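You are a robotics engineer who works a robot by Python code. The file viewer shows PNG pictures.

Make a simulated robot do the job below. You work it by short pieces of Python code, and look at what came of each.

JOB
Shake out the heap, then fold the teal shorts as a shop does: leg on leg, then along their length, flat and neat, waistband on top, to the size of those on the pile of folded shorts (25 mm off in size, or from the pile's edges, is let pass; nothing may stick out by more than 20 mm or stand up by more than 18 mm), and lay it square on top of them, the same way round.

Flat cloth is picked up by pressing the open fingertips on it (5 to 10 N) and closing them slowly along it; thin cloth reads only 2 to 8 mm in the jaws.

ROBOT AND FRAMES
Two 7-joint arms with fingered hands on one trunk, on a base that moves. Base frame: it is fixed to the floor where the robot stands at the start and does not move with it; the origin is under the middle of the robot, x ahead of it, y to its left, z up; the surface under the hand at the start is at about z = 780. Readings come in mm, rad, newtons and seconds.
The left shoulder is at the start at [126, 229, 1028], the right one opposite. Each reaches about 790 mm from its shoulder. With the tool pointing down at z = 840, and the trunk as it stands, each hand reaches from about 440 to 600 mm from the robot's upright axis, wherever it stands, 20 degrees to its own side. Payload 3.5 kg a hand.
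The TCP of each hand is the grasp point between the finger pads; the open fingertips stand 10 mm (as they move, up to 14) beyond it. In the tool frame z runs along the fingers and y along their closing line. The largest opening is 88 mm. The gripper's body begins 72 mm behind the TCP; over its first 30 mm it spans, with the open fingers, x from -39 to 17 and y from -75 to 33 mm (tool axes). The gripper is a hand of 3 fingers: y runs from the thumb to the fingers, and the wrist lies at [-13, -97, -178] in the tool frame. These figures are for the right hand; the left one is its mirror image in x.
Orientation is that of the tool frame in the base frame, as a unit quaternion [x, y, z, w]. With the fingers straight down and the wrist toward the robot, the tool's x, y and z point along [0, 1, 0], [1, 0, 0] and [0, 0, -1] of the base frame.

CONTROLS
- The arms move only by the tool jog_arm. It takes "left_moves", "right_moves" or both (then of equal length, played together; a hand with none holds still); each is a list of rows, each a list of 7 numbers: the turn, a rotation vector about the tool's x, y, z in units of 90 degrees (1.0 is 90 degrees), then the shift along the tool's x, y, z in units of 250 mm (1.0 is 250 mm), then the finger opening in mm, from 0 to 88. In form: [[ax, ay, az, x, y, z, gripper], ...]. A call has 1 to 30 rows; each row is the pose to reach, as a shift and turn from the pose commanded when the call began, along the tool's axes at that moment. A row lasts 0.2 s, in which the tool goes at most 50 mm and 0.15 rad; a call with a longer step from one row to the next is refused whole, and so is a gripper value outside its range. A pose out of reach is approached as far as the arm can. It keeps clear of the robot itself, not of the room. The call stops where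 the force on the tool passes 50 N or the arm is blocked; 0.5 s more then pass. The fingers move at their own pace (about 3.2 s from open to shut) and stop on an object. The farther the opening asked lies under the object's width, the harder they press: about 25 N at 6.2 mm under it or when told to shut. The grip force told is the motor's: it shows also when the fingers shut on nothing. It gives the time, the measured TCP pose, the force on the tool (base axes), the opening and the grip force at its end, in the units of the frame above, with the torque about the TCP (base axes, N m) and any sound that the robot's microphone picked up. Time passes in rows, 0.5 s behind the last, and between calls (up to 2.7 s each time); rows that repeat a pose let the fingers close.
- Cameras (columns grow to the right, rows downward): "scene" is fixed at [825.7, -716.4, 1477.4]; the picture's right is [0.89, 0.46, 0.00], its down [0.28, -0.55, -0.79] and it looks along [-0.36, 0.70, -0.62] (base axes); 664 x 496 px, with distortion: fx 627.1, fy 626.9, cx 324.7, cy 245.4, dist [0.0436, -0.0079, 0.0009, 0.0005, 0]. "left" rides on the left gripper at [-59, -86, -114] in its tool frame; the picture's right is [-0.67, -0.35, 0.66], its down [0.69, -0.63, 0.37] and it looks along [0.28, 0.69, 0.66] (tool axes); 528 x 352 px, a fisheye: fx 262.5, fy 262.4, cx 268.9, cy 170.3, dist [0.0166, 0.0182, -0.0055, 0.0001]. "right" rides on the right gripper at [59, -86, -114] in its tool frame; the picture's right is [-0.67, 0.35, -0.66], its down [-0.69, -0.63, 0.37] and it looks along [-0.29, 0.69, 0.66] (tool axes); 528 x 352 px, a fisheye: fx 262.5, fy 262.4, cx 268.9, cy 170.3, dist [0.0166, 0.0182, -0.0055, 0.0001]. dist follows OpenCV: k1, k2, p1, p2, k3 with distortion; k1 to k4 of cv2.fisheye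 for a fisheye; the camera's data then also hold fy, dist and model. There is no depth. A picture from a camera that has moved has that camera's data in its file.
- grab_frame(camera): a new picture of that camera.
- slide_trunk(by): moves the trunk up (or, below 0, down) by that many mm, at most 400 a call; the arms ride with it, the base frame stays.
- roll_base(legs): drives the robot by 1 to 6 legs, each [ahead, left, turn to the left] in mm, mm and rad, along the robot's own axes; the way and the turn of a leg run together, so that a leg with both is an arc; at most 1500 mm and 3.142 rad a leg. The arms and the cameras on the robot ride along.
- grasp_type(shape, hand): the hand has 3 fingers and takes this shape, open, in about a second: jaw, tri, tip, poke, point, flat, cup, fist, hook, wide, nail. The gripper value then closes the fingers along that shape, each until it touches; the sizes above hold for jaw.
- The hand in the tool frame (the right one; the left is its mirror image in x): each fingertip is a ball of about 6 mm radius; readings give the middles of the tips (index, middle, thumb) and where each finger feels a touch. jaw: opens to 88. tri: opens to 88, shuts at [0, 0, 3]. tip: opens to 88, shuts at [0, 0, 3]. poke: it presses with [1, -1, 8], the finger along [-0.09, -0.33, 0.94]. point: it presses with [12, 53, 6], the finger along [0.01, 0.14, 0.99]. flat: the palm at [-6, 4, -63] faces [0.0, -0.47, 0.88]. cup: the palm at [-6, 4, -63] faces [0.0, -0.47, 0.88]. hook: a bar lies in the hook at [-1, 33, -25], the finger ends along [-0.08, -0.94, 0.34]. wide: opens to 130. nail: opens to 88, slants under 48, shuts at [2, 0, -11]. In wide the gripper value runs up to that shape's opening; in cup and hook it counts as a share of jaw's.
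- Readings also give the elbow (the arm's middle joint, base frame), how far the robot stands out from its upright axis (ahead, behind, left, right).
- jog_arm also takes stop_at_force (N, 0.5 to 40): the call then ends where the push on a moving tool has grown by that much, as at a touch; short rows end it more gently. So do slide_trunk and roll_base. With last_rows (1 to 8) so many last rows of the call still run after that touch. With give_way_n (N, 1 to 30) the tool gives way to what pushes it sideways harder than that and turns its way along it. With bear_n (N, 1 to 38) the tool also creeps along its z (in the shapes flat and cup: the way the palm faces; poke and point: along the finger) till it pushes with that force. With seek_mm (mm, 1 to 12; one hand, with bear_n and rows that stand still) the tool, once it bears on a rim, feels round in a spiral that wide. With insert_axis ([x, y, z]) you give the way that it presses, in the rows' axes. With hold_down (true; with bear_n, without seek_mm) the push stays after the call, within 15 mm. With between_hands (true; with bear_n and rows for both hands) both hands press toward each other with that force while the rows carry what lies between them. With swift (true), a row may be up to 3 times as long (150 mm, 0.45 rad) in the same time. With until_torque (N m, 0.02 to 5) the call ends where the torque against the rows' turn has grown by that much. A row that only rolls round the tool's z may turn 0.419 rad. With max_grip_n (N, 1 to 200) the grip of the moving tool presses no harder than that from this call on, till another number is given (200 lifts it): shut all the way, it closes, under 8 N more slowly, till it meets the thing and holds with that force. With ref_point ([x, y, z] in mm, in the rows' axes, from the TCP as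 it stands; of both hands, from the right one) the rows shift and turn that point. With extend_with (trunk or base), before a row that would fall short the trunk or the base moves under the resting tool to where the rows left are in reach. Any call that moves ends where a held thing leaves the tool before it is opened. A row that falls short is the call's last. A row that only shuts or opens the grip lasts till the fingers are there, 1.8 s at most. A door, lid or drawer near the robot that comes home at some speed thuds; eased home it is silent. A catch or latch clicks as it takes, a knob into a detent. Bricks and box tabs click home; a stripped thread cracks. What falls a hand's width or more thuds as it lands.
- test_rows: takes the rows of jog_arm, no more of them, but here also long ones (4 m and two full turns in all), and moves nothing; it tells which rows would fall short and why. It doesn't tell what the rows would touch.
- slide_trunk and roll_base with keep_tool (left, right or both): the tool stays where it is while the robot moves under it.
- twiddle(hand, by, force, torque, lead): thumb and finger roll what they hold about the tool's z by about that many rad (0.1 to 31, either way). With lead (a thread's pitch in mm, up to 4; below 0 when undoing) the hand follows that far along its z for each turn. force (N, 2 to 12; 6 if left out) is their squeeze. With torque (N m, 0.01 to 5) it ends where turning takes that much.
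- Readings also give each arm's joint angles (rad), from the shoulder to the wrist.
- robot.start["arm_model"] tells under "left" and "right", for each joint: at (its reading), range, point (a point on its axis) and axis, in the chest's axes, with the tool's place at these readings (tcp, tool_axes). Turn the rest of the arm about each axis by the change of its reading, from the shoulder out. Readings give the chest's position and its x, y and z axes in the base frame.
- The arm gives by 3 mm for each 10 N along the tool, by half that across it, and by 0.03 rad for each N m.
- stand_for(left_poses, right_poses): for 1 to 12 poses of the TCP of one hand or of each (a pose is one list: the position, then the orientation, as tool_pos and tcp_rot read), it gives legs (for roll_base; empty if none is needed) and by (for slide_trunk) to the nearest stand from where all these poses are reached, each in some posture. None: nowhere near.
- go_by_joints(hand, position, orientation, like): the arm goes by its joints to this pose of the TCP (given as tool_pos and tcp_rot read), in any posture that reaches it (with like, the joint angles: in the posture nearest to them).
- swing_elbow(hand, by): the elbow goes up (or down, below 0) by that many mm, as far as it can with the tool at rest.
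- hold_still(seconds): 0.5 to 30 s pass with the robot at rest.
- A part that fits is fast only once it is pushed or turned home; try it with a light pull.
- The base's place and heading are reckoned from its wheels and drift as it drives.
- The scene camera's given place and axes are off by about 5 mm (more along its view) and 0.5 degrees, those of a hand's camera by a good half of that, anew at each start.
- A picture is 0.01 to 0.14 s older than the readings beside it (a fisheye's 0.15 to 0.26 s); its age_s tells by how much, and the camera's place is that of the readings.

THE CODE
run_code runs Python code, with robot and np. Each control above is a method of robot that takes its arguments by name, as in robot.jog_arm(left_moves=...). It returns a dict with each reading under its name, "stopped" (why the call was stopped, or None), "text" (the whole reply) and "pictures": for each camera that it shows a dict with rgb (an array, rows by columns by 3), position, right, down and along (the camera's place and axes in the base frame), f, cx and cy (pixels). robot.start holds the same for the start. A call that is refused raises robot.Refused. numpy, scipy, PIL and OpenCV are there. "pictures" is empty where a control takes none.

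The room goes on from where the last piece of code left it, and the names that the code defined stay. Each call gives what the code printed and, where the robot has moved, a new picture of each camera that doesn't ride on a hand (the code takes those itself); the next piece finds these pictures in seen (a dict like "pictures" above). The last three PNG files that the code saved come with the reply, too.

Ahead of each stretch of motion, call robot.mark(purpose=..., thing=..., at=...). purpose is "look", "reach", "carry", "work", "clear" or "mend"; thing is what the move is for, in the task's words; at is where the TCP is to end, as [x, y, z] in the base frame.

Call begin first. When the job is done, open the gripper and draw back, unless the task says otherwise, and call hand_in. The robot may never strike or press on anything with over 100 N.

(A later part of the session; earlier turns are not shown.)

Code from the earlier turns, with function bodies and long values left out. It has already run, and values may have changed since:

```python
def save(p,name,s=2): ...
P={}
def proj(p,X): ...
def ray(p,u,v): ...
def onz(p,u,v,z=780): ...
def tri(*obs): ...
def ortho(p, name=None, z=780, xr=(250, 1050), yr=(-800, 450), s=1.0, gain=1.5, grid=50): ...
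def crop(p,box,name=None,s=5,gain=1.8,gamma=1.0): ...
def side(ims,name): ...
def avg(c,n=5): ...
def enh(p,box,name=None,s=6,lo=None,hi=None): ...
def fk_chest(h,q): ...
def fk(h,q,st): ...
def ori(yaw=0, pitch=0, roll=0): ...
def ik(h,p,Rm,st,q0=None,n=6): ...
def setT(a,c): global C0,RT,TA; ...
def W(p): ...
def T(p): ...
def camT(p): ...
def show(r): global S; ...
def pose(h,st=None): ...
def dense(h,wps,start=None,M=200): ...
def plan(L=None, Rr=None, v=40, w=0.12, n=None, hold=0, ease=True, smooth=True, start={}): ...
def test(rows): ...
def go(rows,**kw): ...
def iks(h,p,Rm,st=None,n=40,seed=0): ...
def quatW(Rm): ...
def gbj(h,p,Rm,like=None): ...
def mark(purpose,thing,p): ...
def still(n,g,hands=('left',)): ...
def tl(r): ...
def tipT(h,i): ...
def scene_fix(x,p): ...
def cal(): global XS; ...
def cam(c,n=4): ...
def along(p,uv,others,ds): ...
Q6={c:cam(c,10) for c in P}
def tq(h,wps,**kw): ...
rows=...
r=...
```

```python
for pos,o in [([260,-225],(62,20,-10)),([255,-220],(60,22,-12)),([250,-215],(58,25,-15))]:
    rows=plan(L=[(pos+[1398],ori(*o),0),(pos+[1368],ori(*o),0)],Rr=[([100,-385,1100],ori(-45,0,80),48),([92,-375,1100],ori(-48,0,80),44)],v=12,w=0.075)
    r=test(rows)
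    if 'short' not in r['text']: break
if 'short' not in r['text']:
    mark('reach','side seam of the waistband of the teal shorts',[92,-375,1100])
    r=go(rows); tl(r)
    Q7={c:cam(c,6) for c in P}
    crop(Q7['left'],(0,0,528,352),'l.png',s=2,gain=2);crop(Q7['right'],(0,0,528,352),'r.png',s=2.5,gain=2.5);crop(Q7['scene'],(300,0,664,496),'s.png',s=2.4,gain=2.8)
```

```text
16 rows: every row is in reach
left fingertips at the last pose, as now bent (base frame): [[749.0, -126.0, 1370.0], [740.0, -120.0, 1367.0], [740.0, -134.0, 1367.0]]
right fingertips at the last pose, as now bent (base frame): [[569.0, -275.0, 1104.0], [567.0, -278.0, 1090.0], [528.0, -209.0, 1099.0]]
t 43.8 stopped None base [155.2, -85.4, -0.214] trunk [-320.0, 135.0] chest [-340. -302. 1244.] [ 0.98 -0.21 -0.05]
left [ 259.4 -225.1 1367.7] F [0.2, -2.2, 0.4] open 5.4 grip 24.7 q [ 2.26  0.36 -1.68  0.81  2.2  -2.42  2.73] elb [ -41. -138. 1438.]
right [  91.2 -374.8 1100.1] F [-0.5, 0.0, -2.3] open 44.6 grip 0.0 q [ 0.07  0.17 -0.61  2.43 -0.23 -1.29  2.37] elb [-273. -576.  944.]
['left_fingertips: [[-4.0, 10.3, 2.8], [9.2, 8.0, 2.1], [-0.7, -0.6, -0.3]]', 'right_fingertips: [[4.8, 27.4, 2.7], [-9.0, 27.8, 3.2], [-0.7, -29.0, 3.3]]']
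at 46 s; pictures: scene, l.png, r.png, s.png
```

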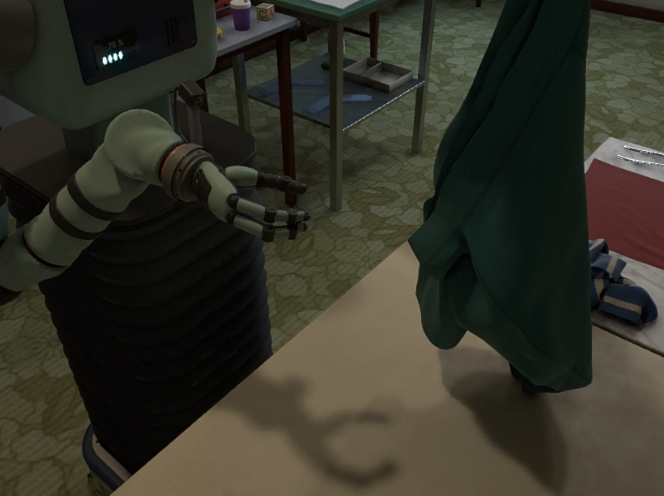

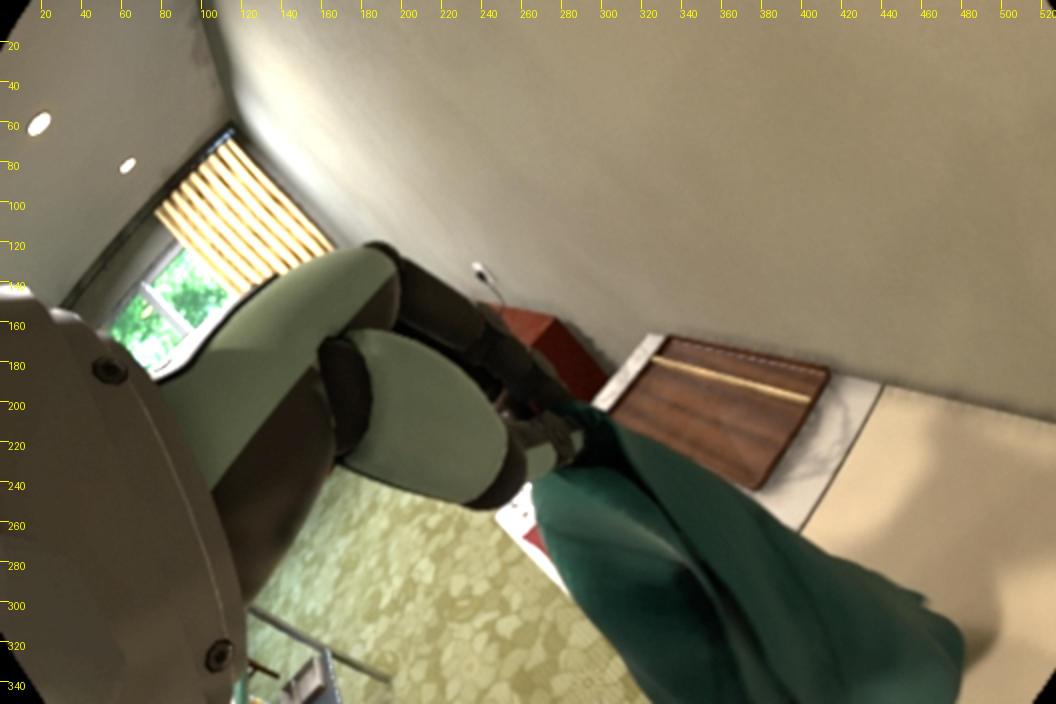

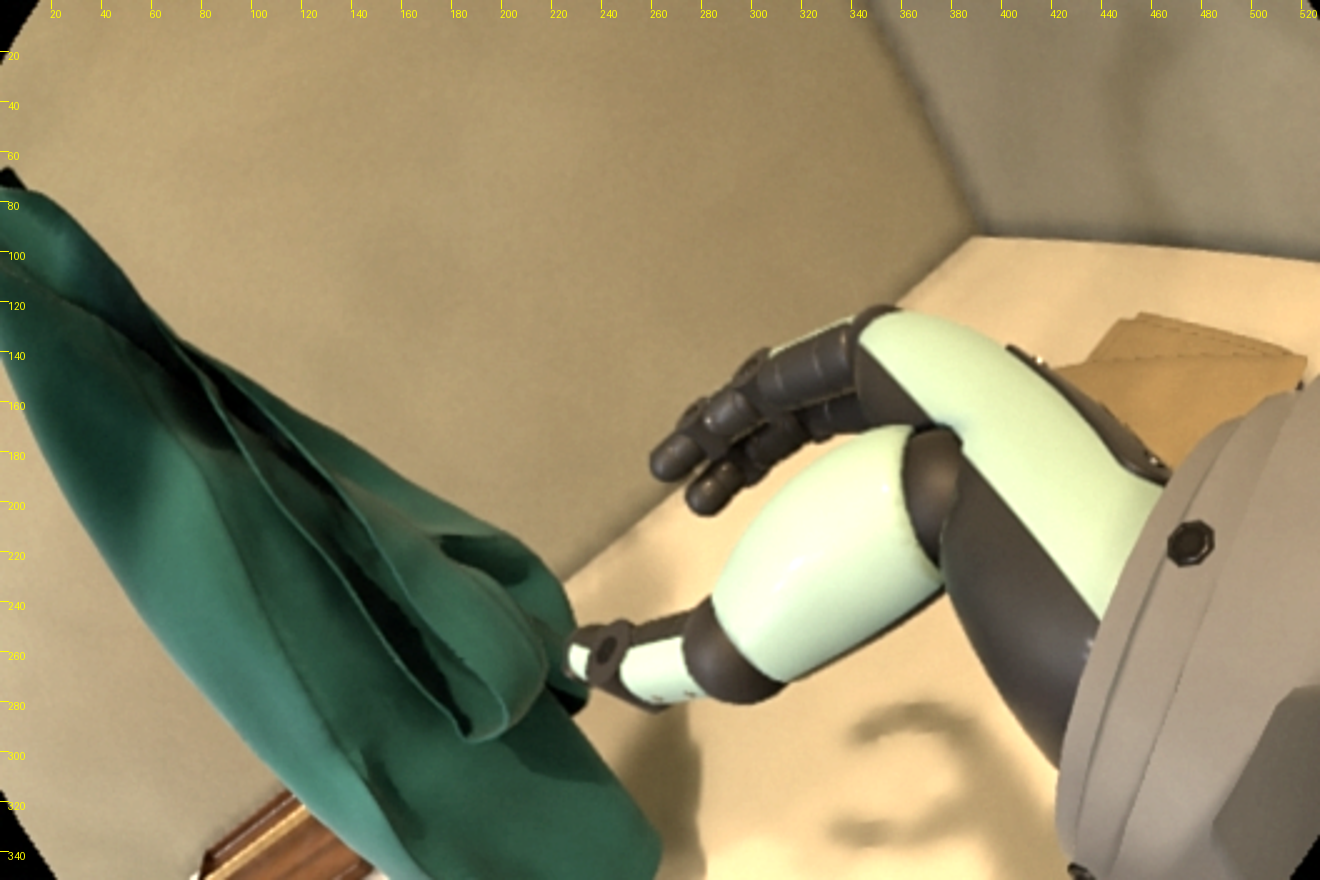

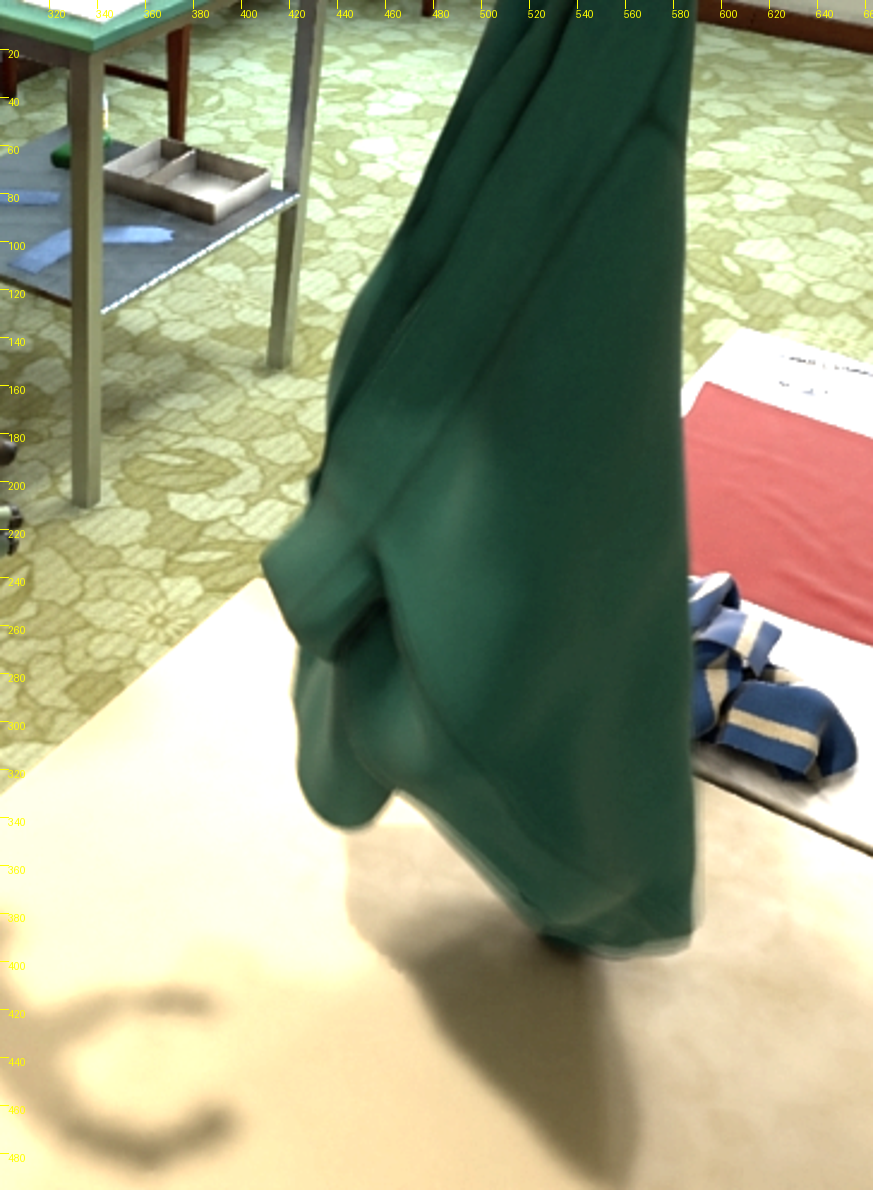

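```python
Q7={c:cam(c,10) for c in P}
side([enh(Q7['right'],(90,160,250,320),s=5.5,lo=2,hi=60),enh(Q7['scene'],(390,140,510,300),s=5.5,lo=2,hi=45)],'c2.png')
```

```text
at 46 s; pictures: c2.png
```

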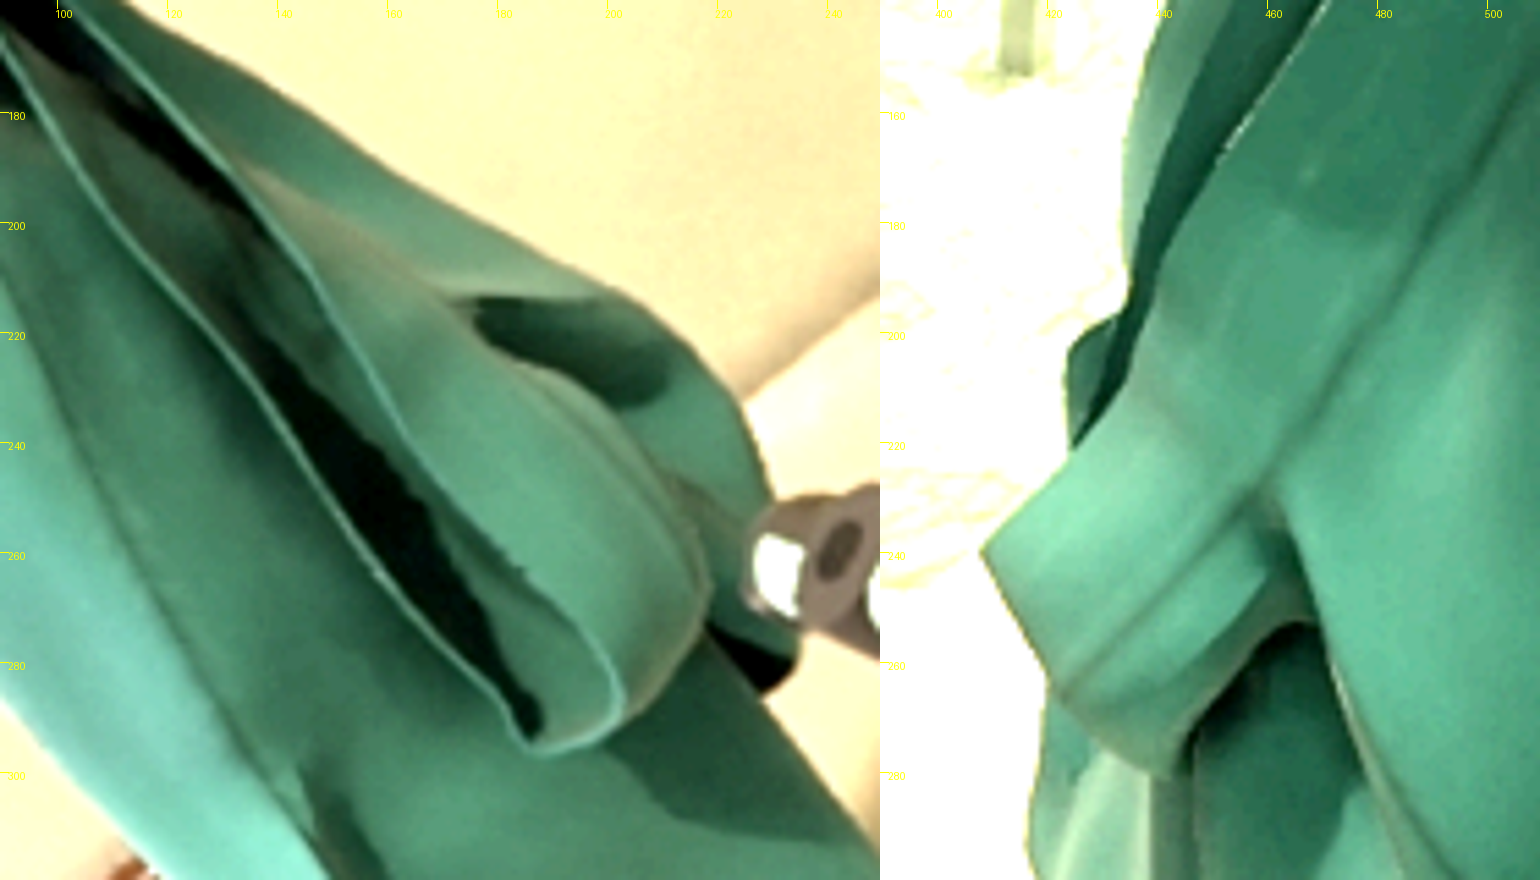

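```python
def curve_tri(pa,A,pb,B):
    B=np.array(B,float); tt=np.linspace(0,len(B)-1,200); Bd=np.stack([np.interp(tt,range(len(B)),B[:,i]) for i in range(2)],1)
    rb=np.array([ray(pb,*b) for b in Bd]); out=[]
    for a in A:
        da=ray(pa,*a); nrm=np.cross(da,rb); e=np.abs(nrm@(pb['position']-pa['position']))/np.linalg.norm(nrm,axis=1)
        k=np.argmin(e); X,err=tri((pa,*a),(pb,*Bd[k])); print(a,Bd[k].round(0),X,err); out.append(X)
    return np.array(out)
print('J',tri((Q7['right'],170,215),(Q7['scene'],460,225)))
print('front edge')
fe=curve_tri(Q7['right'],[(118,176),(133,194),(146,211),(155,226),(164,241),(178,259),(192,272),(202,287)],Q7['scene'],[(471,140),(452,167),(441,186),(435,208),(425,221),(408,239)])
print('back edge')
be=curve_tri(Q7['right'],[(100,183),(115,205),(134,227),(146,245),(160,266)],Q7['scene'],[(452,140),(441,170),(436,190),(432,205),(426,219)])
print(Q7['right']['position'],pose('right'))
```

```text
J (array([ 239.2, -292.9, 1091.4]), [2.1, 2.1])
front edge
(118, 176) [458. 159.] [ 223.9 -286.  1162.5] [0.1, 0.1]
(133, 194) [446. 177.] [ 215.1 -288.1 1139.4] [0.1, 0.1]
(146, 211) [439. 192.] [ 209.2 -287.8 1118.7] [0.1, 0.1]
(155, 226) [436. 203.] [ 205.5 -284.6 1101.7] [0.0, 0.0]
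(164, 241) [431. 213.] [ 199.5 -281.9 1085.4] [0.1, 0.1]
(178, 259) [422. 225.] [ 189.1 -281.8 1064.8] [0.1, 0.1]
(192, 272) [412. 235.] [ 179.9 -285.1 1048.1] [0.1, 0.1]
(202, 287) [408. 239.] [ 171.7 -281.3 1033.7] [2.2, 2.2]
back edge
(100, 183) [451. 142.] [ 207.8 -272.7 1170.3] [0.0, 0.0]
(115, 205) [444. 161.] [ 201.8 -271.1 1145.2] [0.1, 0.1]
(134, 227) [438. 183.] [ 197.3 -271.2 1117.2] [0.1, 0.1]
(146, 245) [434. 196.] [ 193.1 -267.7 1096.5] [0.1, 0.1]
(160, 266) [429. 211.] [ 186.8 -263.4 1072.3] [0.0, 0.0]
[ -41.91986738 -380.74612896 1178.1       ] (array([  91.19342017, -374.81125933, 1100.1       ]), array([[ 0.12931687,  0.6710965 ,  0.73000454],
       [ 0.1184946 , -0.74136922,  0.66055334],
       [ 0.98449793,  0.00108091, -0.17539286]]))
at 46 s; pictures: none, as the robot has not moved
```

```python
Rg=ori(-72,0,74)
th=np.array([0,-21.5,3.])
pre=np.array([178,-286,1112.])-Rg@th
fin=np.array([221,-280,1099.])-Rg@th
print(pre,fin)
print(tq('right',[(pre,Rg,30),(fin,Rg,30)],v=25))
rows=plan(Rr=[(pre,Rg,30)],v=25,w=0.1)
r=test(rows)
if 'short' not in r['text']:
    mark('reach','side seam of the waistband of the teal shorts',fin)
    r=go(rows); tl(r)
    Q8={c:cam(c,5) for c in ('right','scene')}
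    side([enh(Q8['right'],(130,130,330,330),s=4.5,lo=2,hi=60),enh(Q8['scene'],(350,140,510,300),s=5.5,lo=2,hi=45)],'c2.png')
```

```text
[ 181.90122278 -307.3388537  1112.82691207] [ 224.90122278 -301.3388537  1099.82691207]
['every row is in reach']
7 rows: every row is in reach
right fingertips at the last pose, as now bent (base frame): [[656.0, -225.0, 1117.0], [652.0, -226.0, 1103.0], [649.0, -169.0, 1112.0]]
t 49.1 stopped None base [155.3, -85.4, -0.214] trunk [-320.0, 135.0] chest [-340. -301. 1245.] [ 0.98 -0.21 -0.05]
left [ 260.1 -224.5 1367.8] F [-0.1, -2.1, -1.0] open 5.4 grip 24.9 q [ 2.25  0.35 -1.68  0.81  2.2  -2.42  2.73] elb [ -41. -138. 1438.]
right [ 182.7 -308.2 1112.3] F [-1.2, 0.5, -2.0] open 30.2 grip 0.1 q [ 0.59 -0.08 -0.73  1.86 -0.28 -1.98  2.96] elb [-134. -482.  996.]
['left_fingertips: [[-4.0, 10.3, 2.8], [9.2, 8.0, 2.1], [-0.7, -0.6, -0.3]]', 'right_fingertips: [[4.7, 20.8, 3.2], [-9.0, 21.8, 2.8], [-0.6, -20.8, 1.7]]']
at 51 s; pictures: scene, c2.png
```

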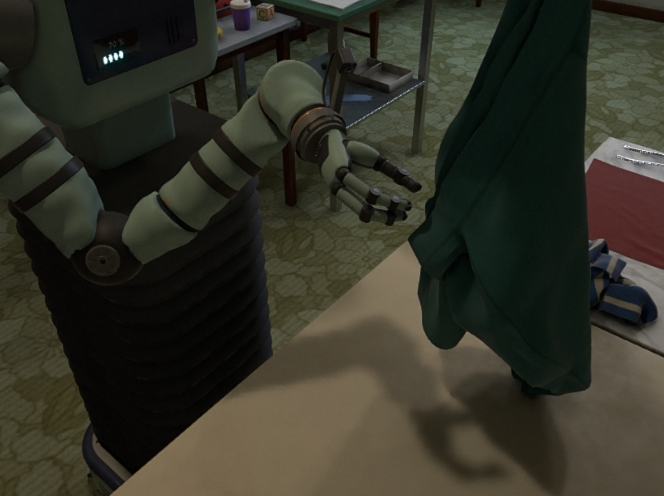

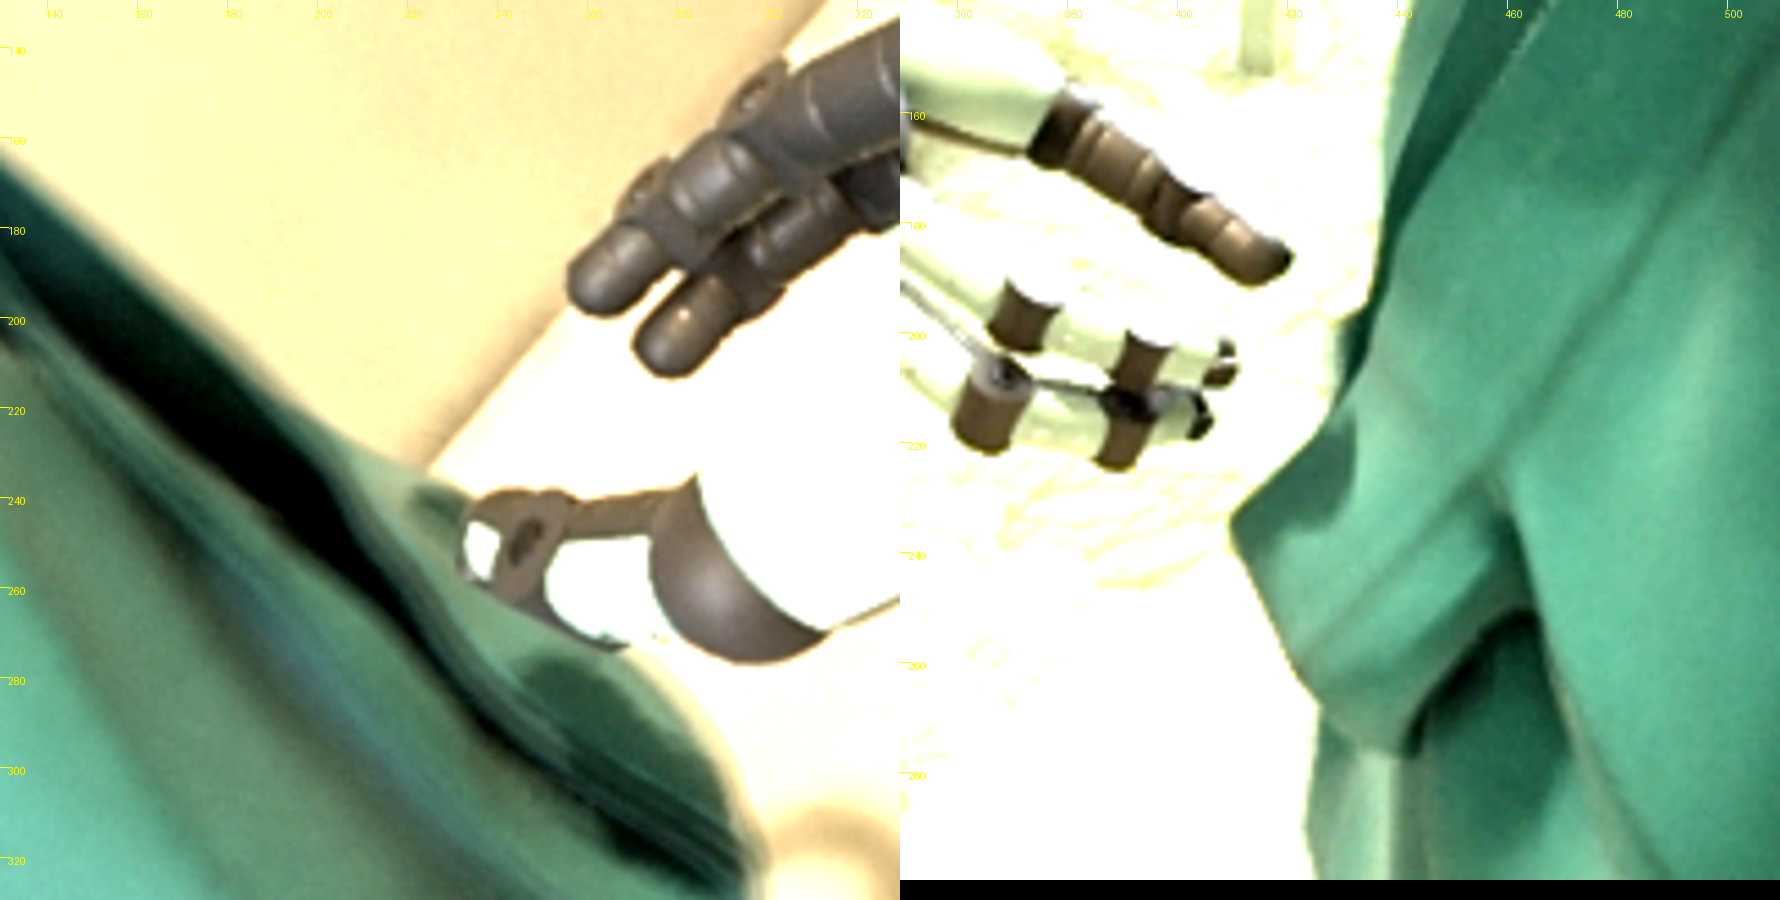

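```python
r=robot.hold_still(seconds=4); show(r)
ims=[]
for i in range(3):
    a=cam('right',1); b=cam('scene',1)
    ims.append((a,b))
    if i<2: robot.hold_still(seconds=0.5)
side([enh(a,(150,170,330,340),s=3.3,lo=2,hi=55) for a,b in ims],'c1.png')
side([enh(b,(390,160,480,280),s=6,lo=2,hi=45) for a,b in ims],'c2.png')
```

```text
t 55.4 stopped None base [155.2, -85.4, -0.214] trunk [-320.0, 135.0] chest [-340. -301. 1245.] [ 0.98 -0.21 -0.05]
left [ 260.2 -224.2 1367.8] F [-0.3, -2.7, -0.1] open 5.4 grip 25.0 q [ 2.25  0.35 -1.68  0.81  2.2  -2.42  2.73] elb [ -41. -138. 1438.]
right [ 182.6 -308.  1112.4] F [-0.7, 0.9, -2.0] open 30.2 grip 0.0 q [ 0.59 -0.08 -0.73  1.86 -0.28 -1.98  2.96] elb [-134. -482.  996.]
at 57 s; pictures: scene, c1.png, c2.png
```

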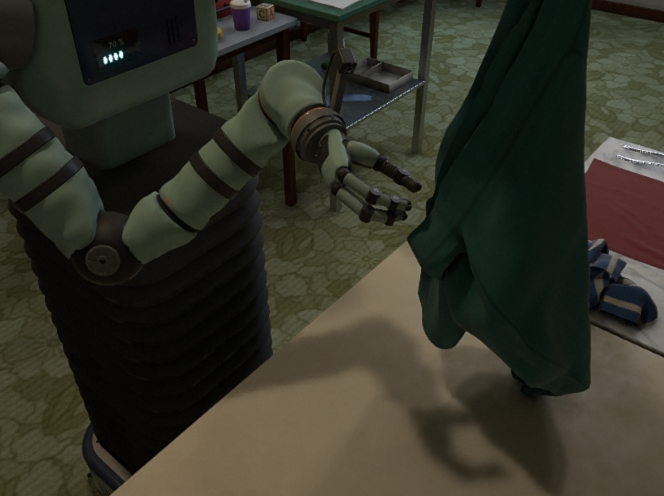

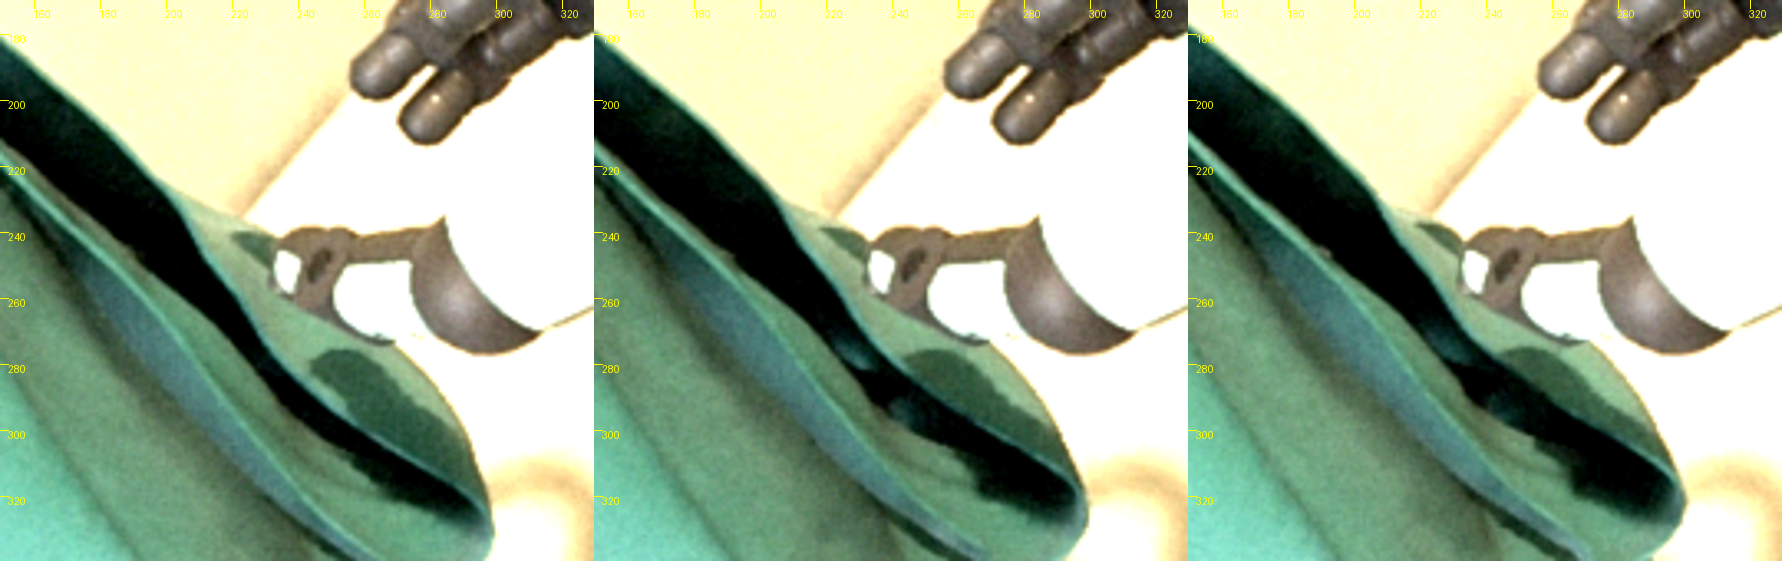

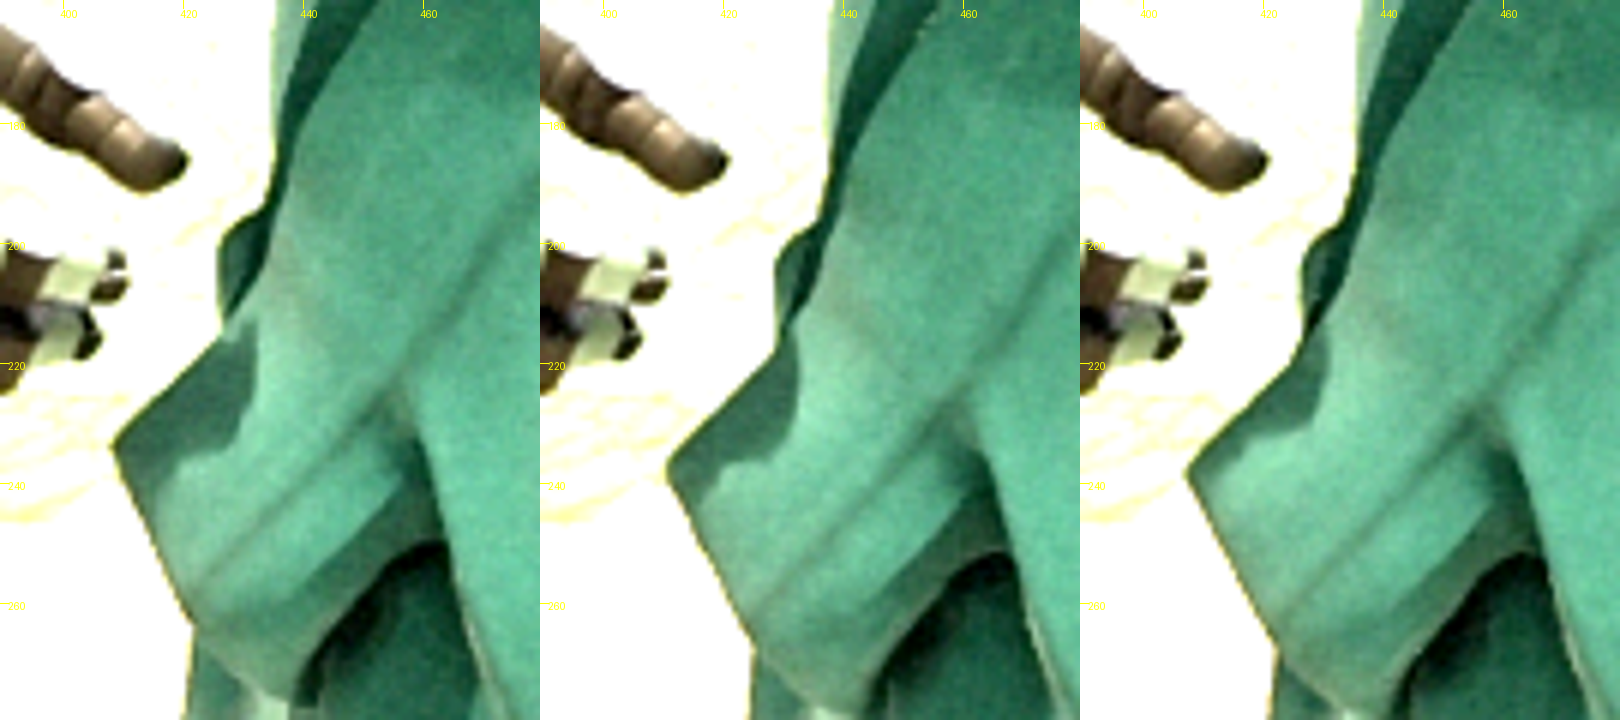

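```python
a,b=ims[1]
fe=curve_tri(a,[(180,204),(198,221),(208,236),(219,251),(230,270),(250,287)],b,[(455,160),(446,174),(440,188),(437,203),(431,215),(425,223),(410.5,237)])
be=curve_tri(a,[(165,226),(185,245),(200,263),(215,282)],b,[(444,160),(439,172),(437.5,188),(435,200),(430,214)])
print('thumb',tipT('right',2),proj(a,tipT('right',2)),proj(b,tipT('right',2)))
print('J',onz(b,459,224,1092))
```

```text
(180, 204) [446. 174.] [ 213.3 -285.8 1141.5] [0.0, 0.0]
(198, 221) [441. 186.] [ 209.8 -286.7 1126.5] [0.1, 0.1]
(208, 236) [439. 193.] [ 207.3 -284.5 1115.6] [0.0, 0.0]
(219, 251) [437. 201.] [ 205.5 -282.8 1103.2] [0.0, 0.0]
(230, 270) [434. 208.] [ 200.7 -278.4 1090.1] [0.1, 0.1]
(250, 287) [428. 219.] [ 194.2 -278.4 1072.6] [0.0, 0.0]
(165, 226) [444. 161.] [ 199.9 -268.9 1144.1] [0.0, 0.0]
(185, 245) [439. 172.] [ 196.2 -269.2 1129.4] [0.0, 0.0]
(200, 263) [438. 183.] [ 195.8 -267.9 1114.4] [0.1, 0.1]
(215, 282) [436. 194.] [ 193.9 -265.5 1098.6] [0.0, 0.0]
thumb [ 177.56383074 -287.72961578 1111.39339914] [242.74625234 249.49463762] [412.97690908 187.81243344]
J [ 236.99366715 -289.46356156 1092.        ]
at 57 s; pictures: none, as the robot has not moved
```

```python
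wp=[np.array(p)-Rg@th for p in ([191,-275,1107.],[203,-274,1104.],[223,-278,1099.])]
rows=plan(Rr=[(p,Rg,30) for p in wp],v=9)
r=go(rows); tl(r)
Q8={c:cam(c,1) for c in ('right','scene')}
side([enh(Q8['right'],(150,130,330,330),s=4.5,lo=2,hi=60),enh(Q8['scene'],(380,140,510,300),s=5.5,lo=2,hi=45)],'c2.png')
```

```text
t 59.5 stopped None base [155.2, -85.4, -0.214] trunk [-320.0, 135.0] chest [-340. -301. 1245.] [ 0.98 -0.21 -0.05]
left [ 260.3 -224.2 1367.9] F [0.1, -2.4, -1.0] open 4.0 grip 24.1 q [ 2.25  0.36 -1.68  0.81  2.2  -2.42  2.73] elb [ -41. -138. 1439.]
right [ 227.1 -298.7 1099.8] F [-1.1, 0.5, -1.3] open 30.2 grip 0.0 q [ 0.7  -0.06 -0.69  1.67 -0.24 -1.89  3.02] elb [-108. -481. 1015.]
['left_fingertips: [[-6.3, 9.6, 2.8], [9.4, 8.1, 3.0], [-1.5, -1.5, 0.5]]', 'right_fingertips: [[4.7, 20.8, 3.2], [-9.0, 21.8, 2.8], [-0.6, -20.8, 1.7]]']
at 60 s; pictures: scene, c2.png
```

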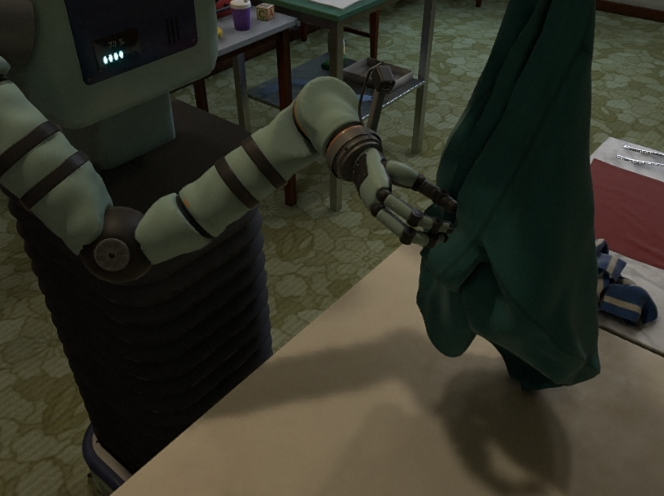

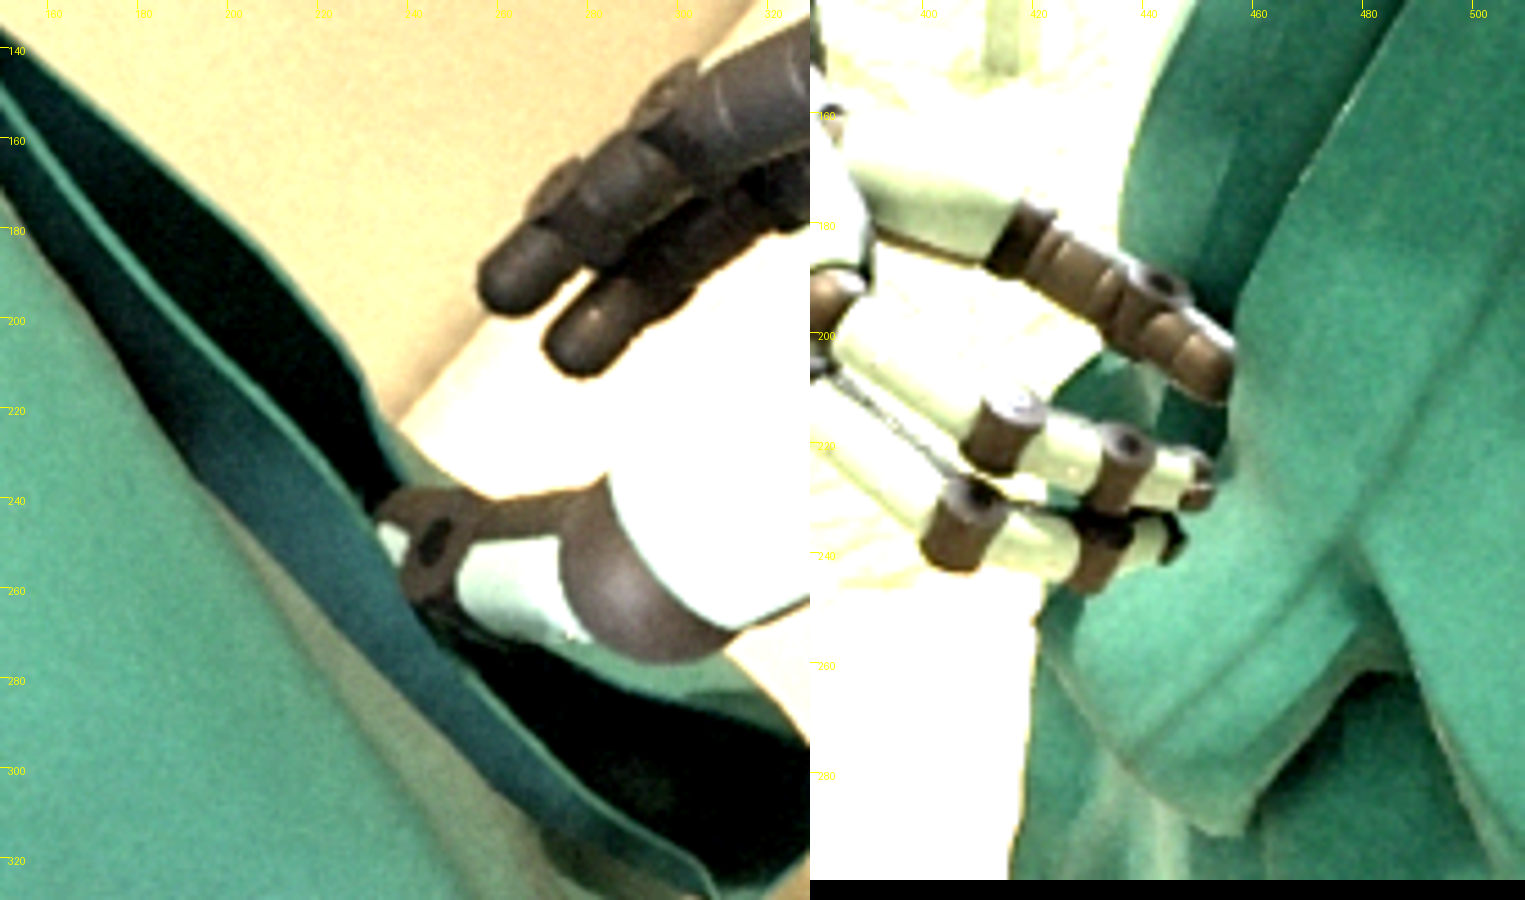

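```python
Q8={c:cam(c,6) for c in ('right','scene','left')}
a,b=Q8['right'],Q8['scene']
side([enh(a,(190,170,300,300),s=7,lo=0,hi=45),enh(b,(420,170,500,260),s=10,lo=2,hi=45)],'c2.png')
enh(Q8['left'],(230,170,528,352),'l.png',s=4,lo=0,hi=50)
fe=curve_tri(a,[(190,170),(212,192),(229,214),(238,234),(275,277),(300,286)],b,[(486,140),(470,170),(459,192),(456,207),(455,222),(445,235),(430,248)])
print('thumb',tipT('right',2),proj(a,tipT('right',2)),proj(b,tipT('right',2)))
```

```text
(190, 170) [466. 178.] [ 236.5 -287.8 1146.9] [0.1, 0.1]
(212, 192) [460. 190.] [ 232.3 -288.8 1131. ] [0.1, 0.1]
(229, 214) [457. 203.] [ 230.6 -288.2 1115.2] [0.0, 0.0]
(238, 234) [456. 210.] [ 228.6 -284.2 1103.2] [0.0, 0.0]
(275, 277) [446. 234.] [ 219.8 -281.7 1066.5] [0.1, 0.1]
(300, 286) [435. 244.] [ 211.  -287.2 1052. ] [0.1, 0.1]
thumb [ 222.00370355 -278.5130189  1098.73178401] [242.6982221  249.53897877] [452.62083033 208.67856621]
at 61 s; pictures: c2.png, l.png
```

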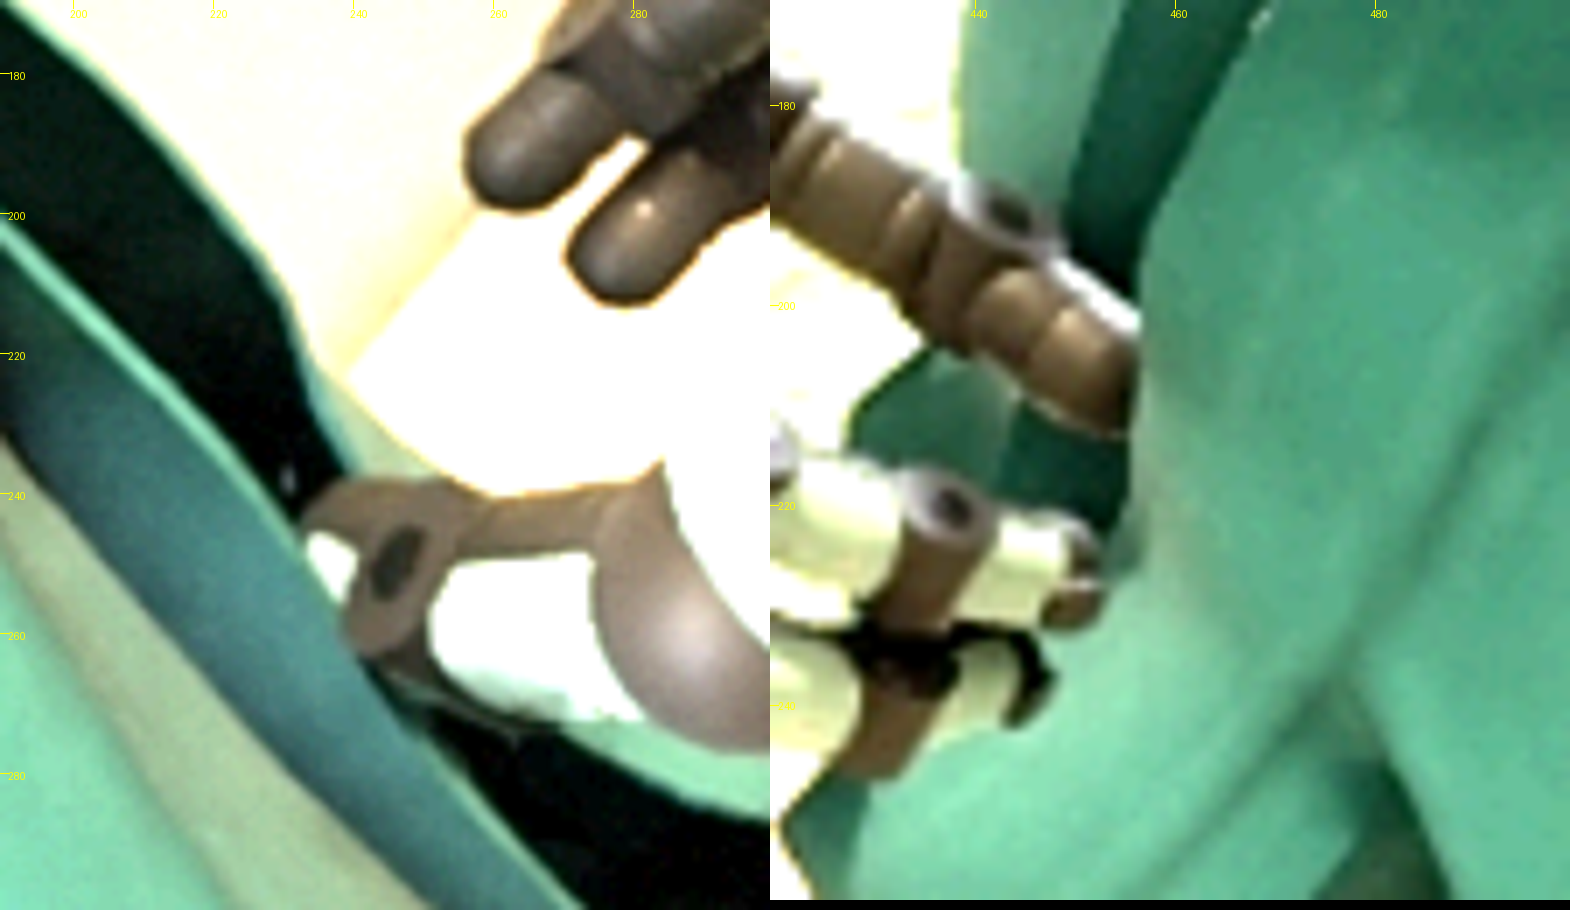

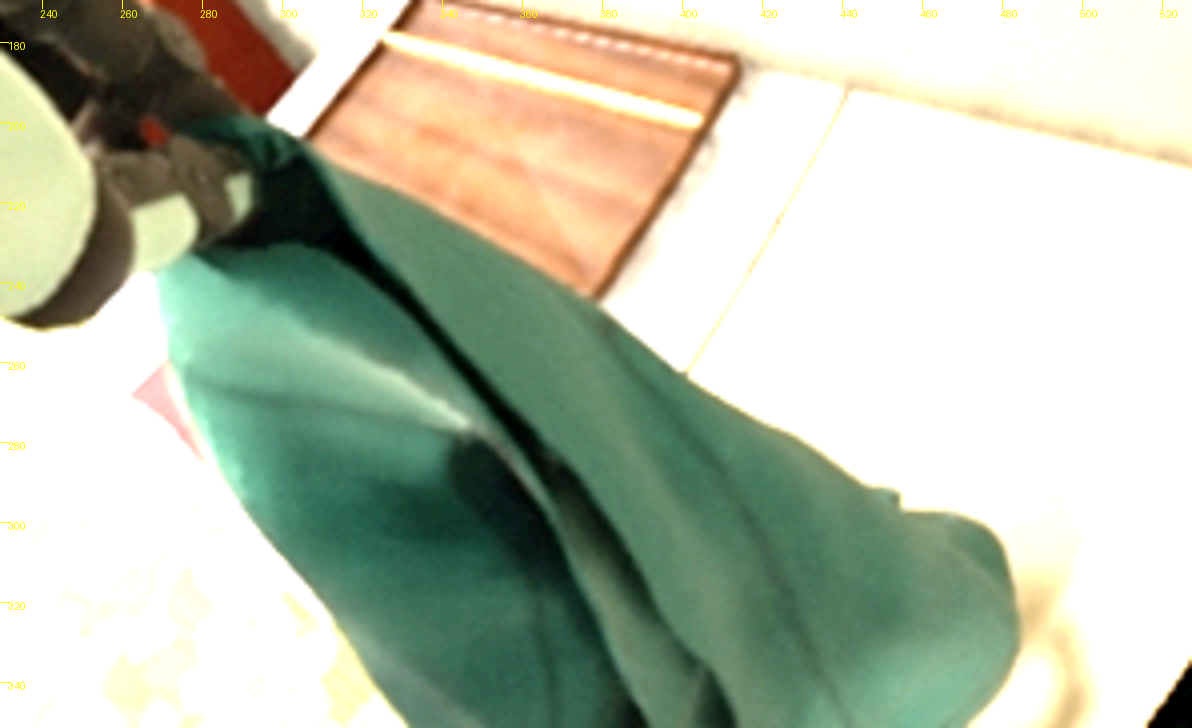

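```python
p,Rm=pose('right')
r=go(plan(Rr=[(p+[-2,15,-2],Rg,30)],v=6,hold=2)); tl(r)
Q8={c:cam(c,2) for c in ('right','scene')}
a,b=Q8['right'],Q8['scene']
side([enh(a,(170,160,320,310),s=6,lo=0,hi=45),enh(b,(400,160,500,280),s=7.5,lo=2,hi=45)],'c2.png')
```

```text
t 62.0 stopped None base [155.2, -85.4, -0.214] trunk [-320.0, 135.0] chest [-339. -301. 1244.] [ 0.98 -0.21 -0.05]
left [ 260.3 -224.1 1367.8] F [-0.3, -2.1, 0.4] open 4.0 grip 25.0 q [ 2.25  0.35 -1.68  0.81  2.2  -2.42  2.73] elb [ -41. -138. 1438.]
right [ 225.4 -284.4 1097.5] F [-0.5, -0.6, -1.9] open 30.2 grip 0.1 q [ 0.7  -0.12 -0.68  1.62 -0.3  -1.88  3.01] elb [-112. -465. 1015.]
['left_fingertips: [[-6.3, 9.6, 2.8], [9.4, 8.1, 3.0], [-1.5, -1.5, 0.5]]', 'right_fingertips: [[4.7, 20.8, 3.2], [-9.0, 21.8, 2.8], [-0.6, -20.8, 1.7]]']
at 63 s; pictures: scene, c2.png
```

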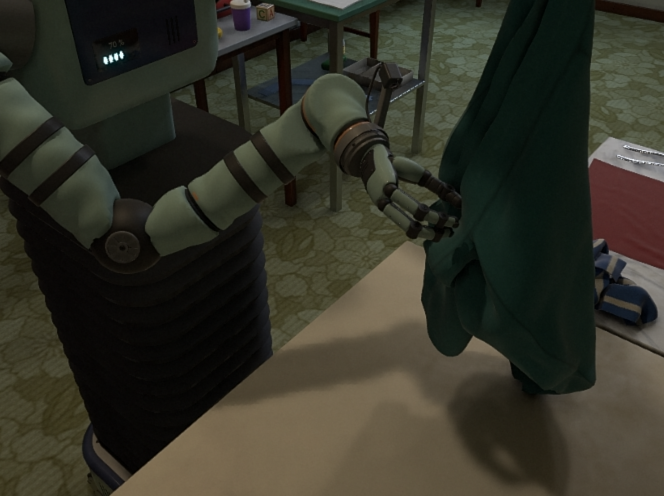

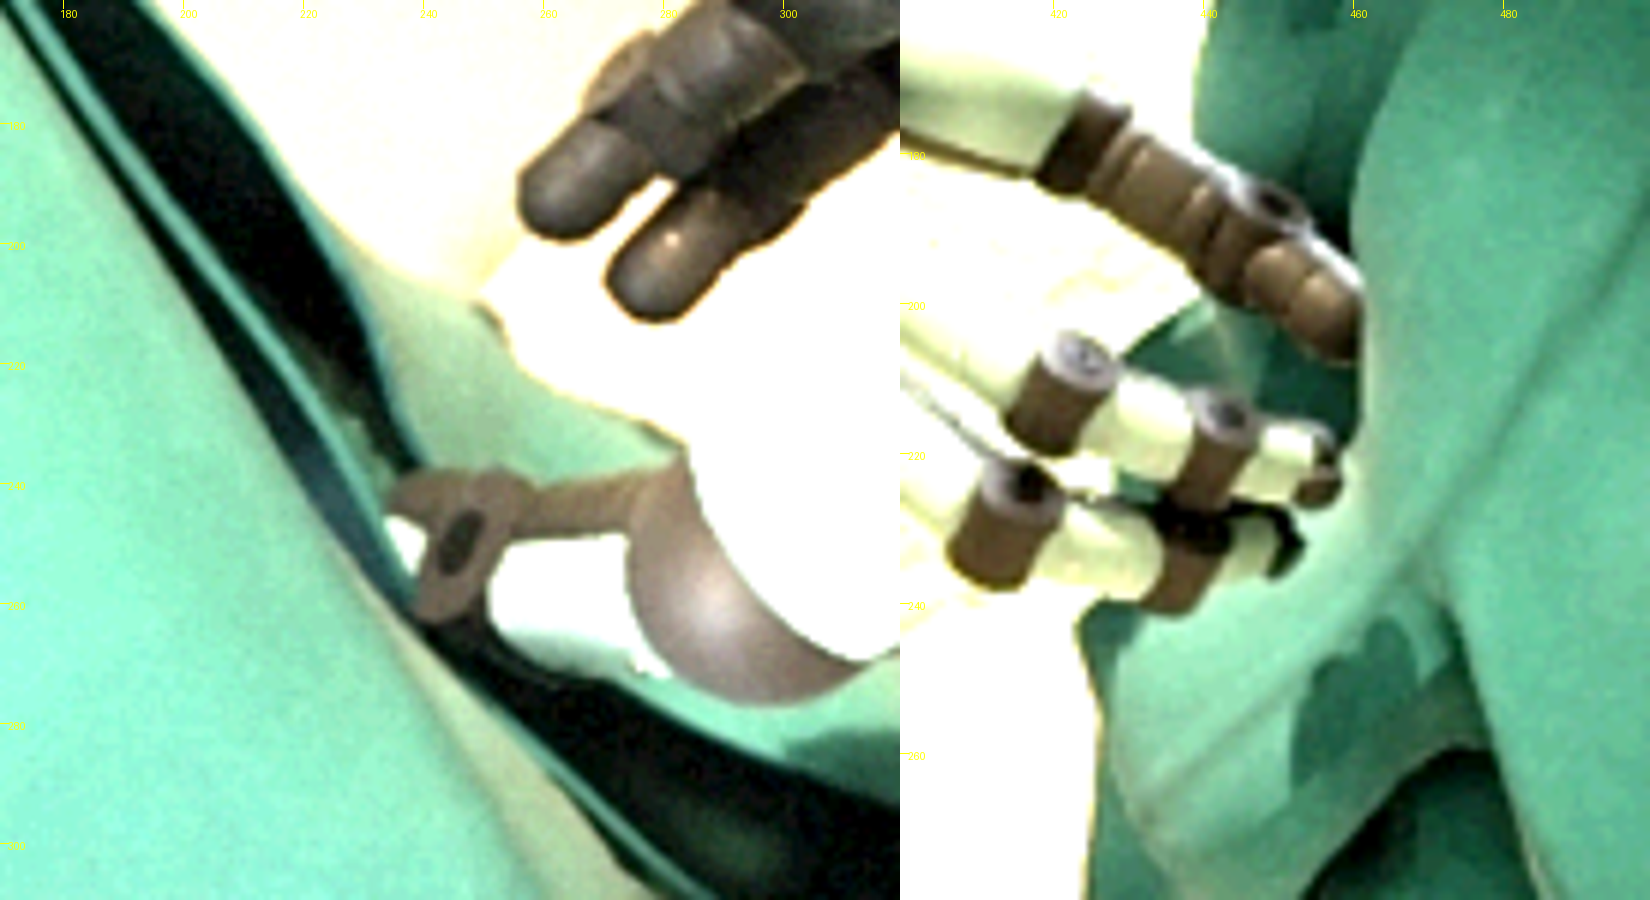

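```python
p,Rm=pose('right')
mark('mend','side seam of the waistband of the teal shorts',p+[-22,-1,6])
r=go(plan(Rr=[(p+[-22,-1,6],Rg,30)],v=6,hold=1)); tl(r)
Q8={c:cam(c,1) for c in ('right','scene')}
a,b=Q8['right'],Q8['scene']
side([enh(a,(170,160,320,310),s=6,lo=0,hi=45),enh(b,(400,160,500,280),s=7.5,lo=2,hi=45)],'c2.png')
print('thumb',tipT('right',2))
```

```text
t 64.1 stopped None base [155.2, -85.4, -0.214] trunk [-320.0, 135.0] chest [-340. -301. 1245.] [ 0.98 -0.21 -0.05]
left [ 260.3 -224.2 1367.7] F [-0.5, -2.3, -0.9] open 4.0 grip 25.3 q [ 2.25  0.35 -1.68  0.81  2.2  -2.42  2.73] elb [ -41. -138. 1438.]
right [ 203.1 -285.1 1103.1] F [-0.8, 0.0, -1.2] open 30.2 grip 0.0 q [ 0.65 -0.11 -0.72  1.71 -0.29 -1.93  3.  ] elb [-123. -467. 1007.]
['left_fingertips: [[-6.3, 9.6, 2.8], [9.4, 8.1, 3.0], [-1.5, -1.5, 0.5]]', 'right_fingertips: [[4.7, 20.8, 3.2], [-9.0, 21.8, 2.8], [-0.6, -20.8, 1.7]]']
thumb [ 197.99163938 -264.83840867 1102.12557231]
at 65 s; pictures: scene, c2.png
```

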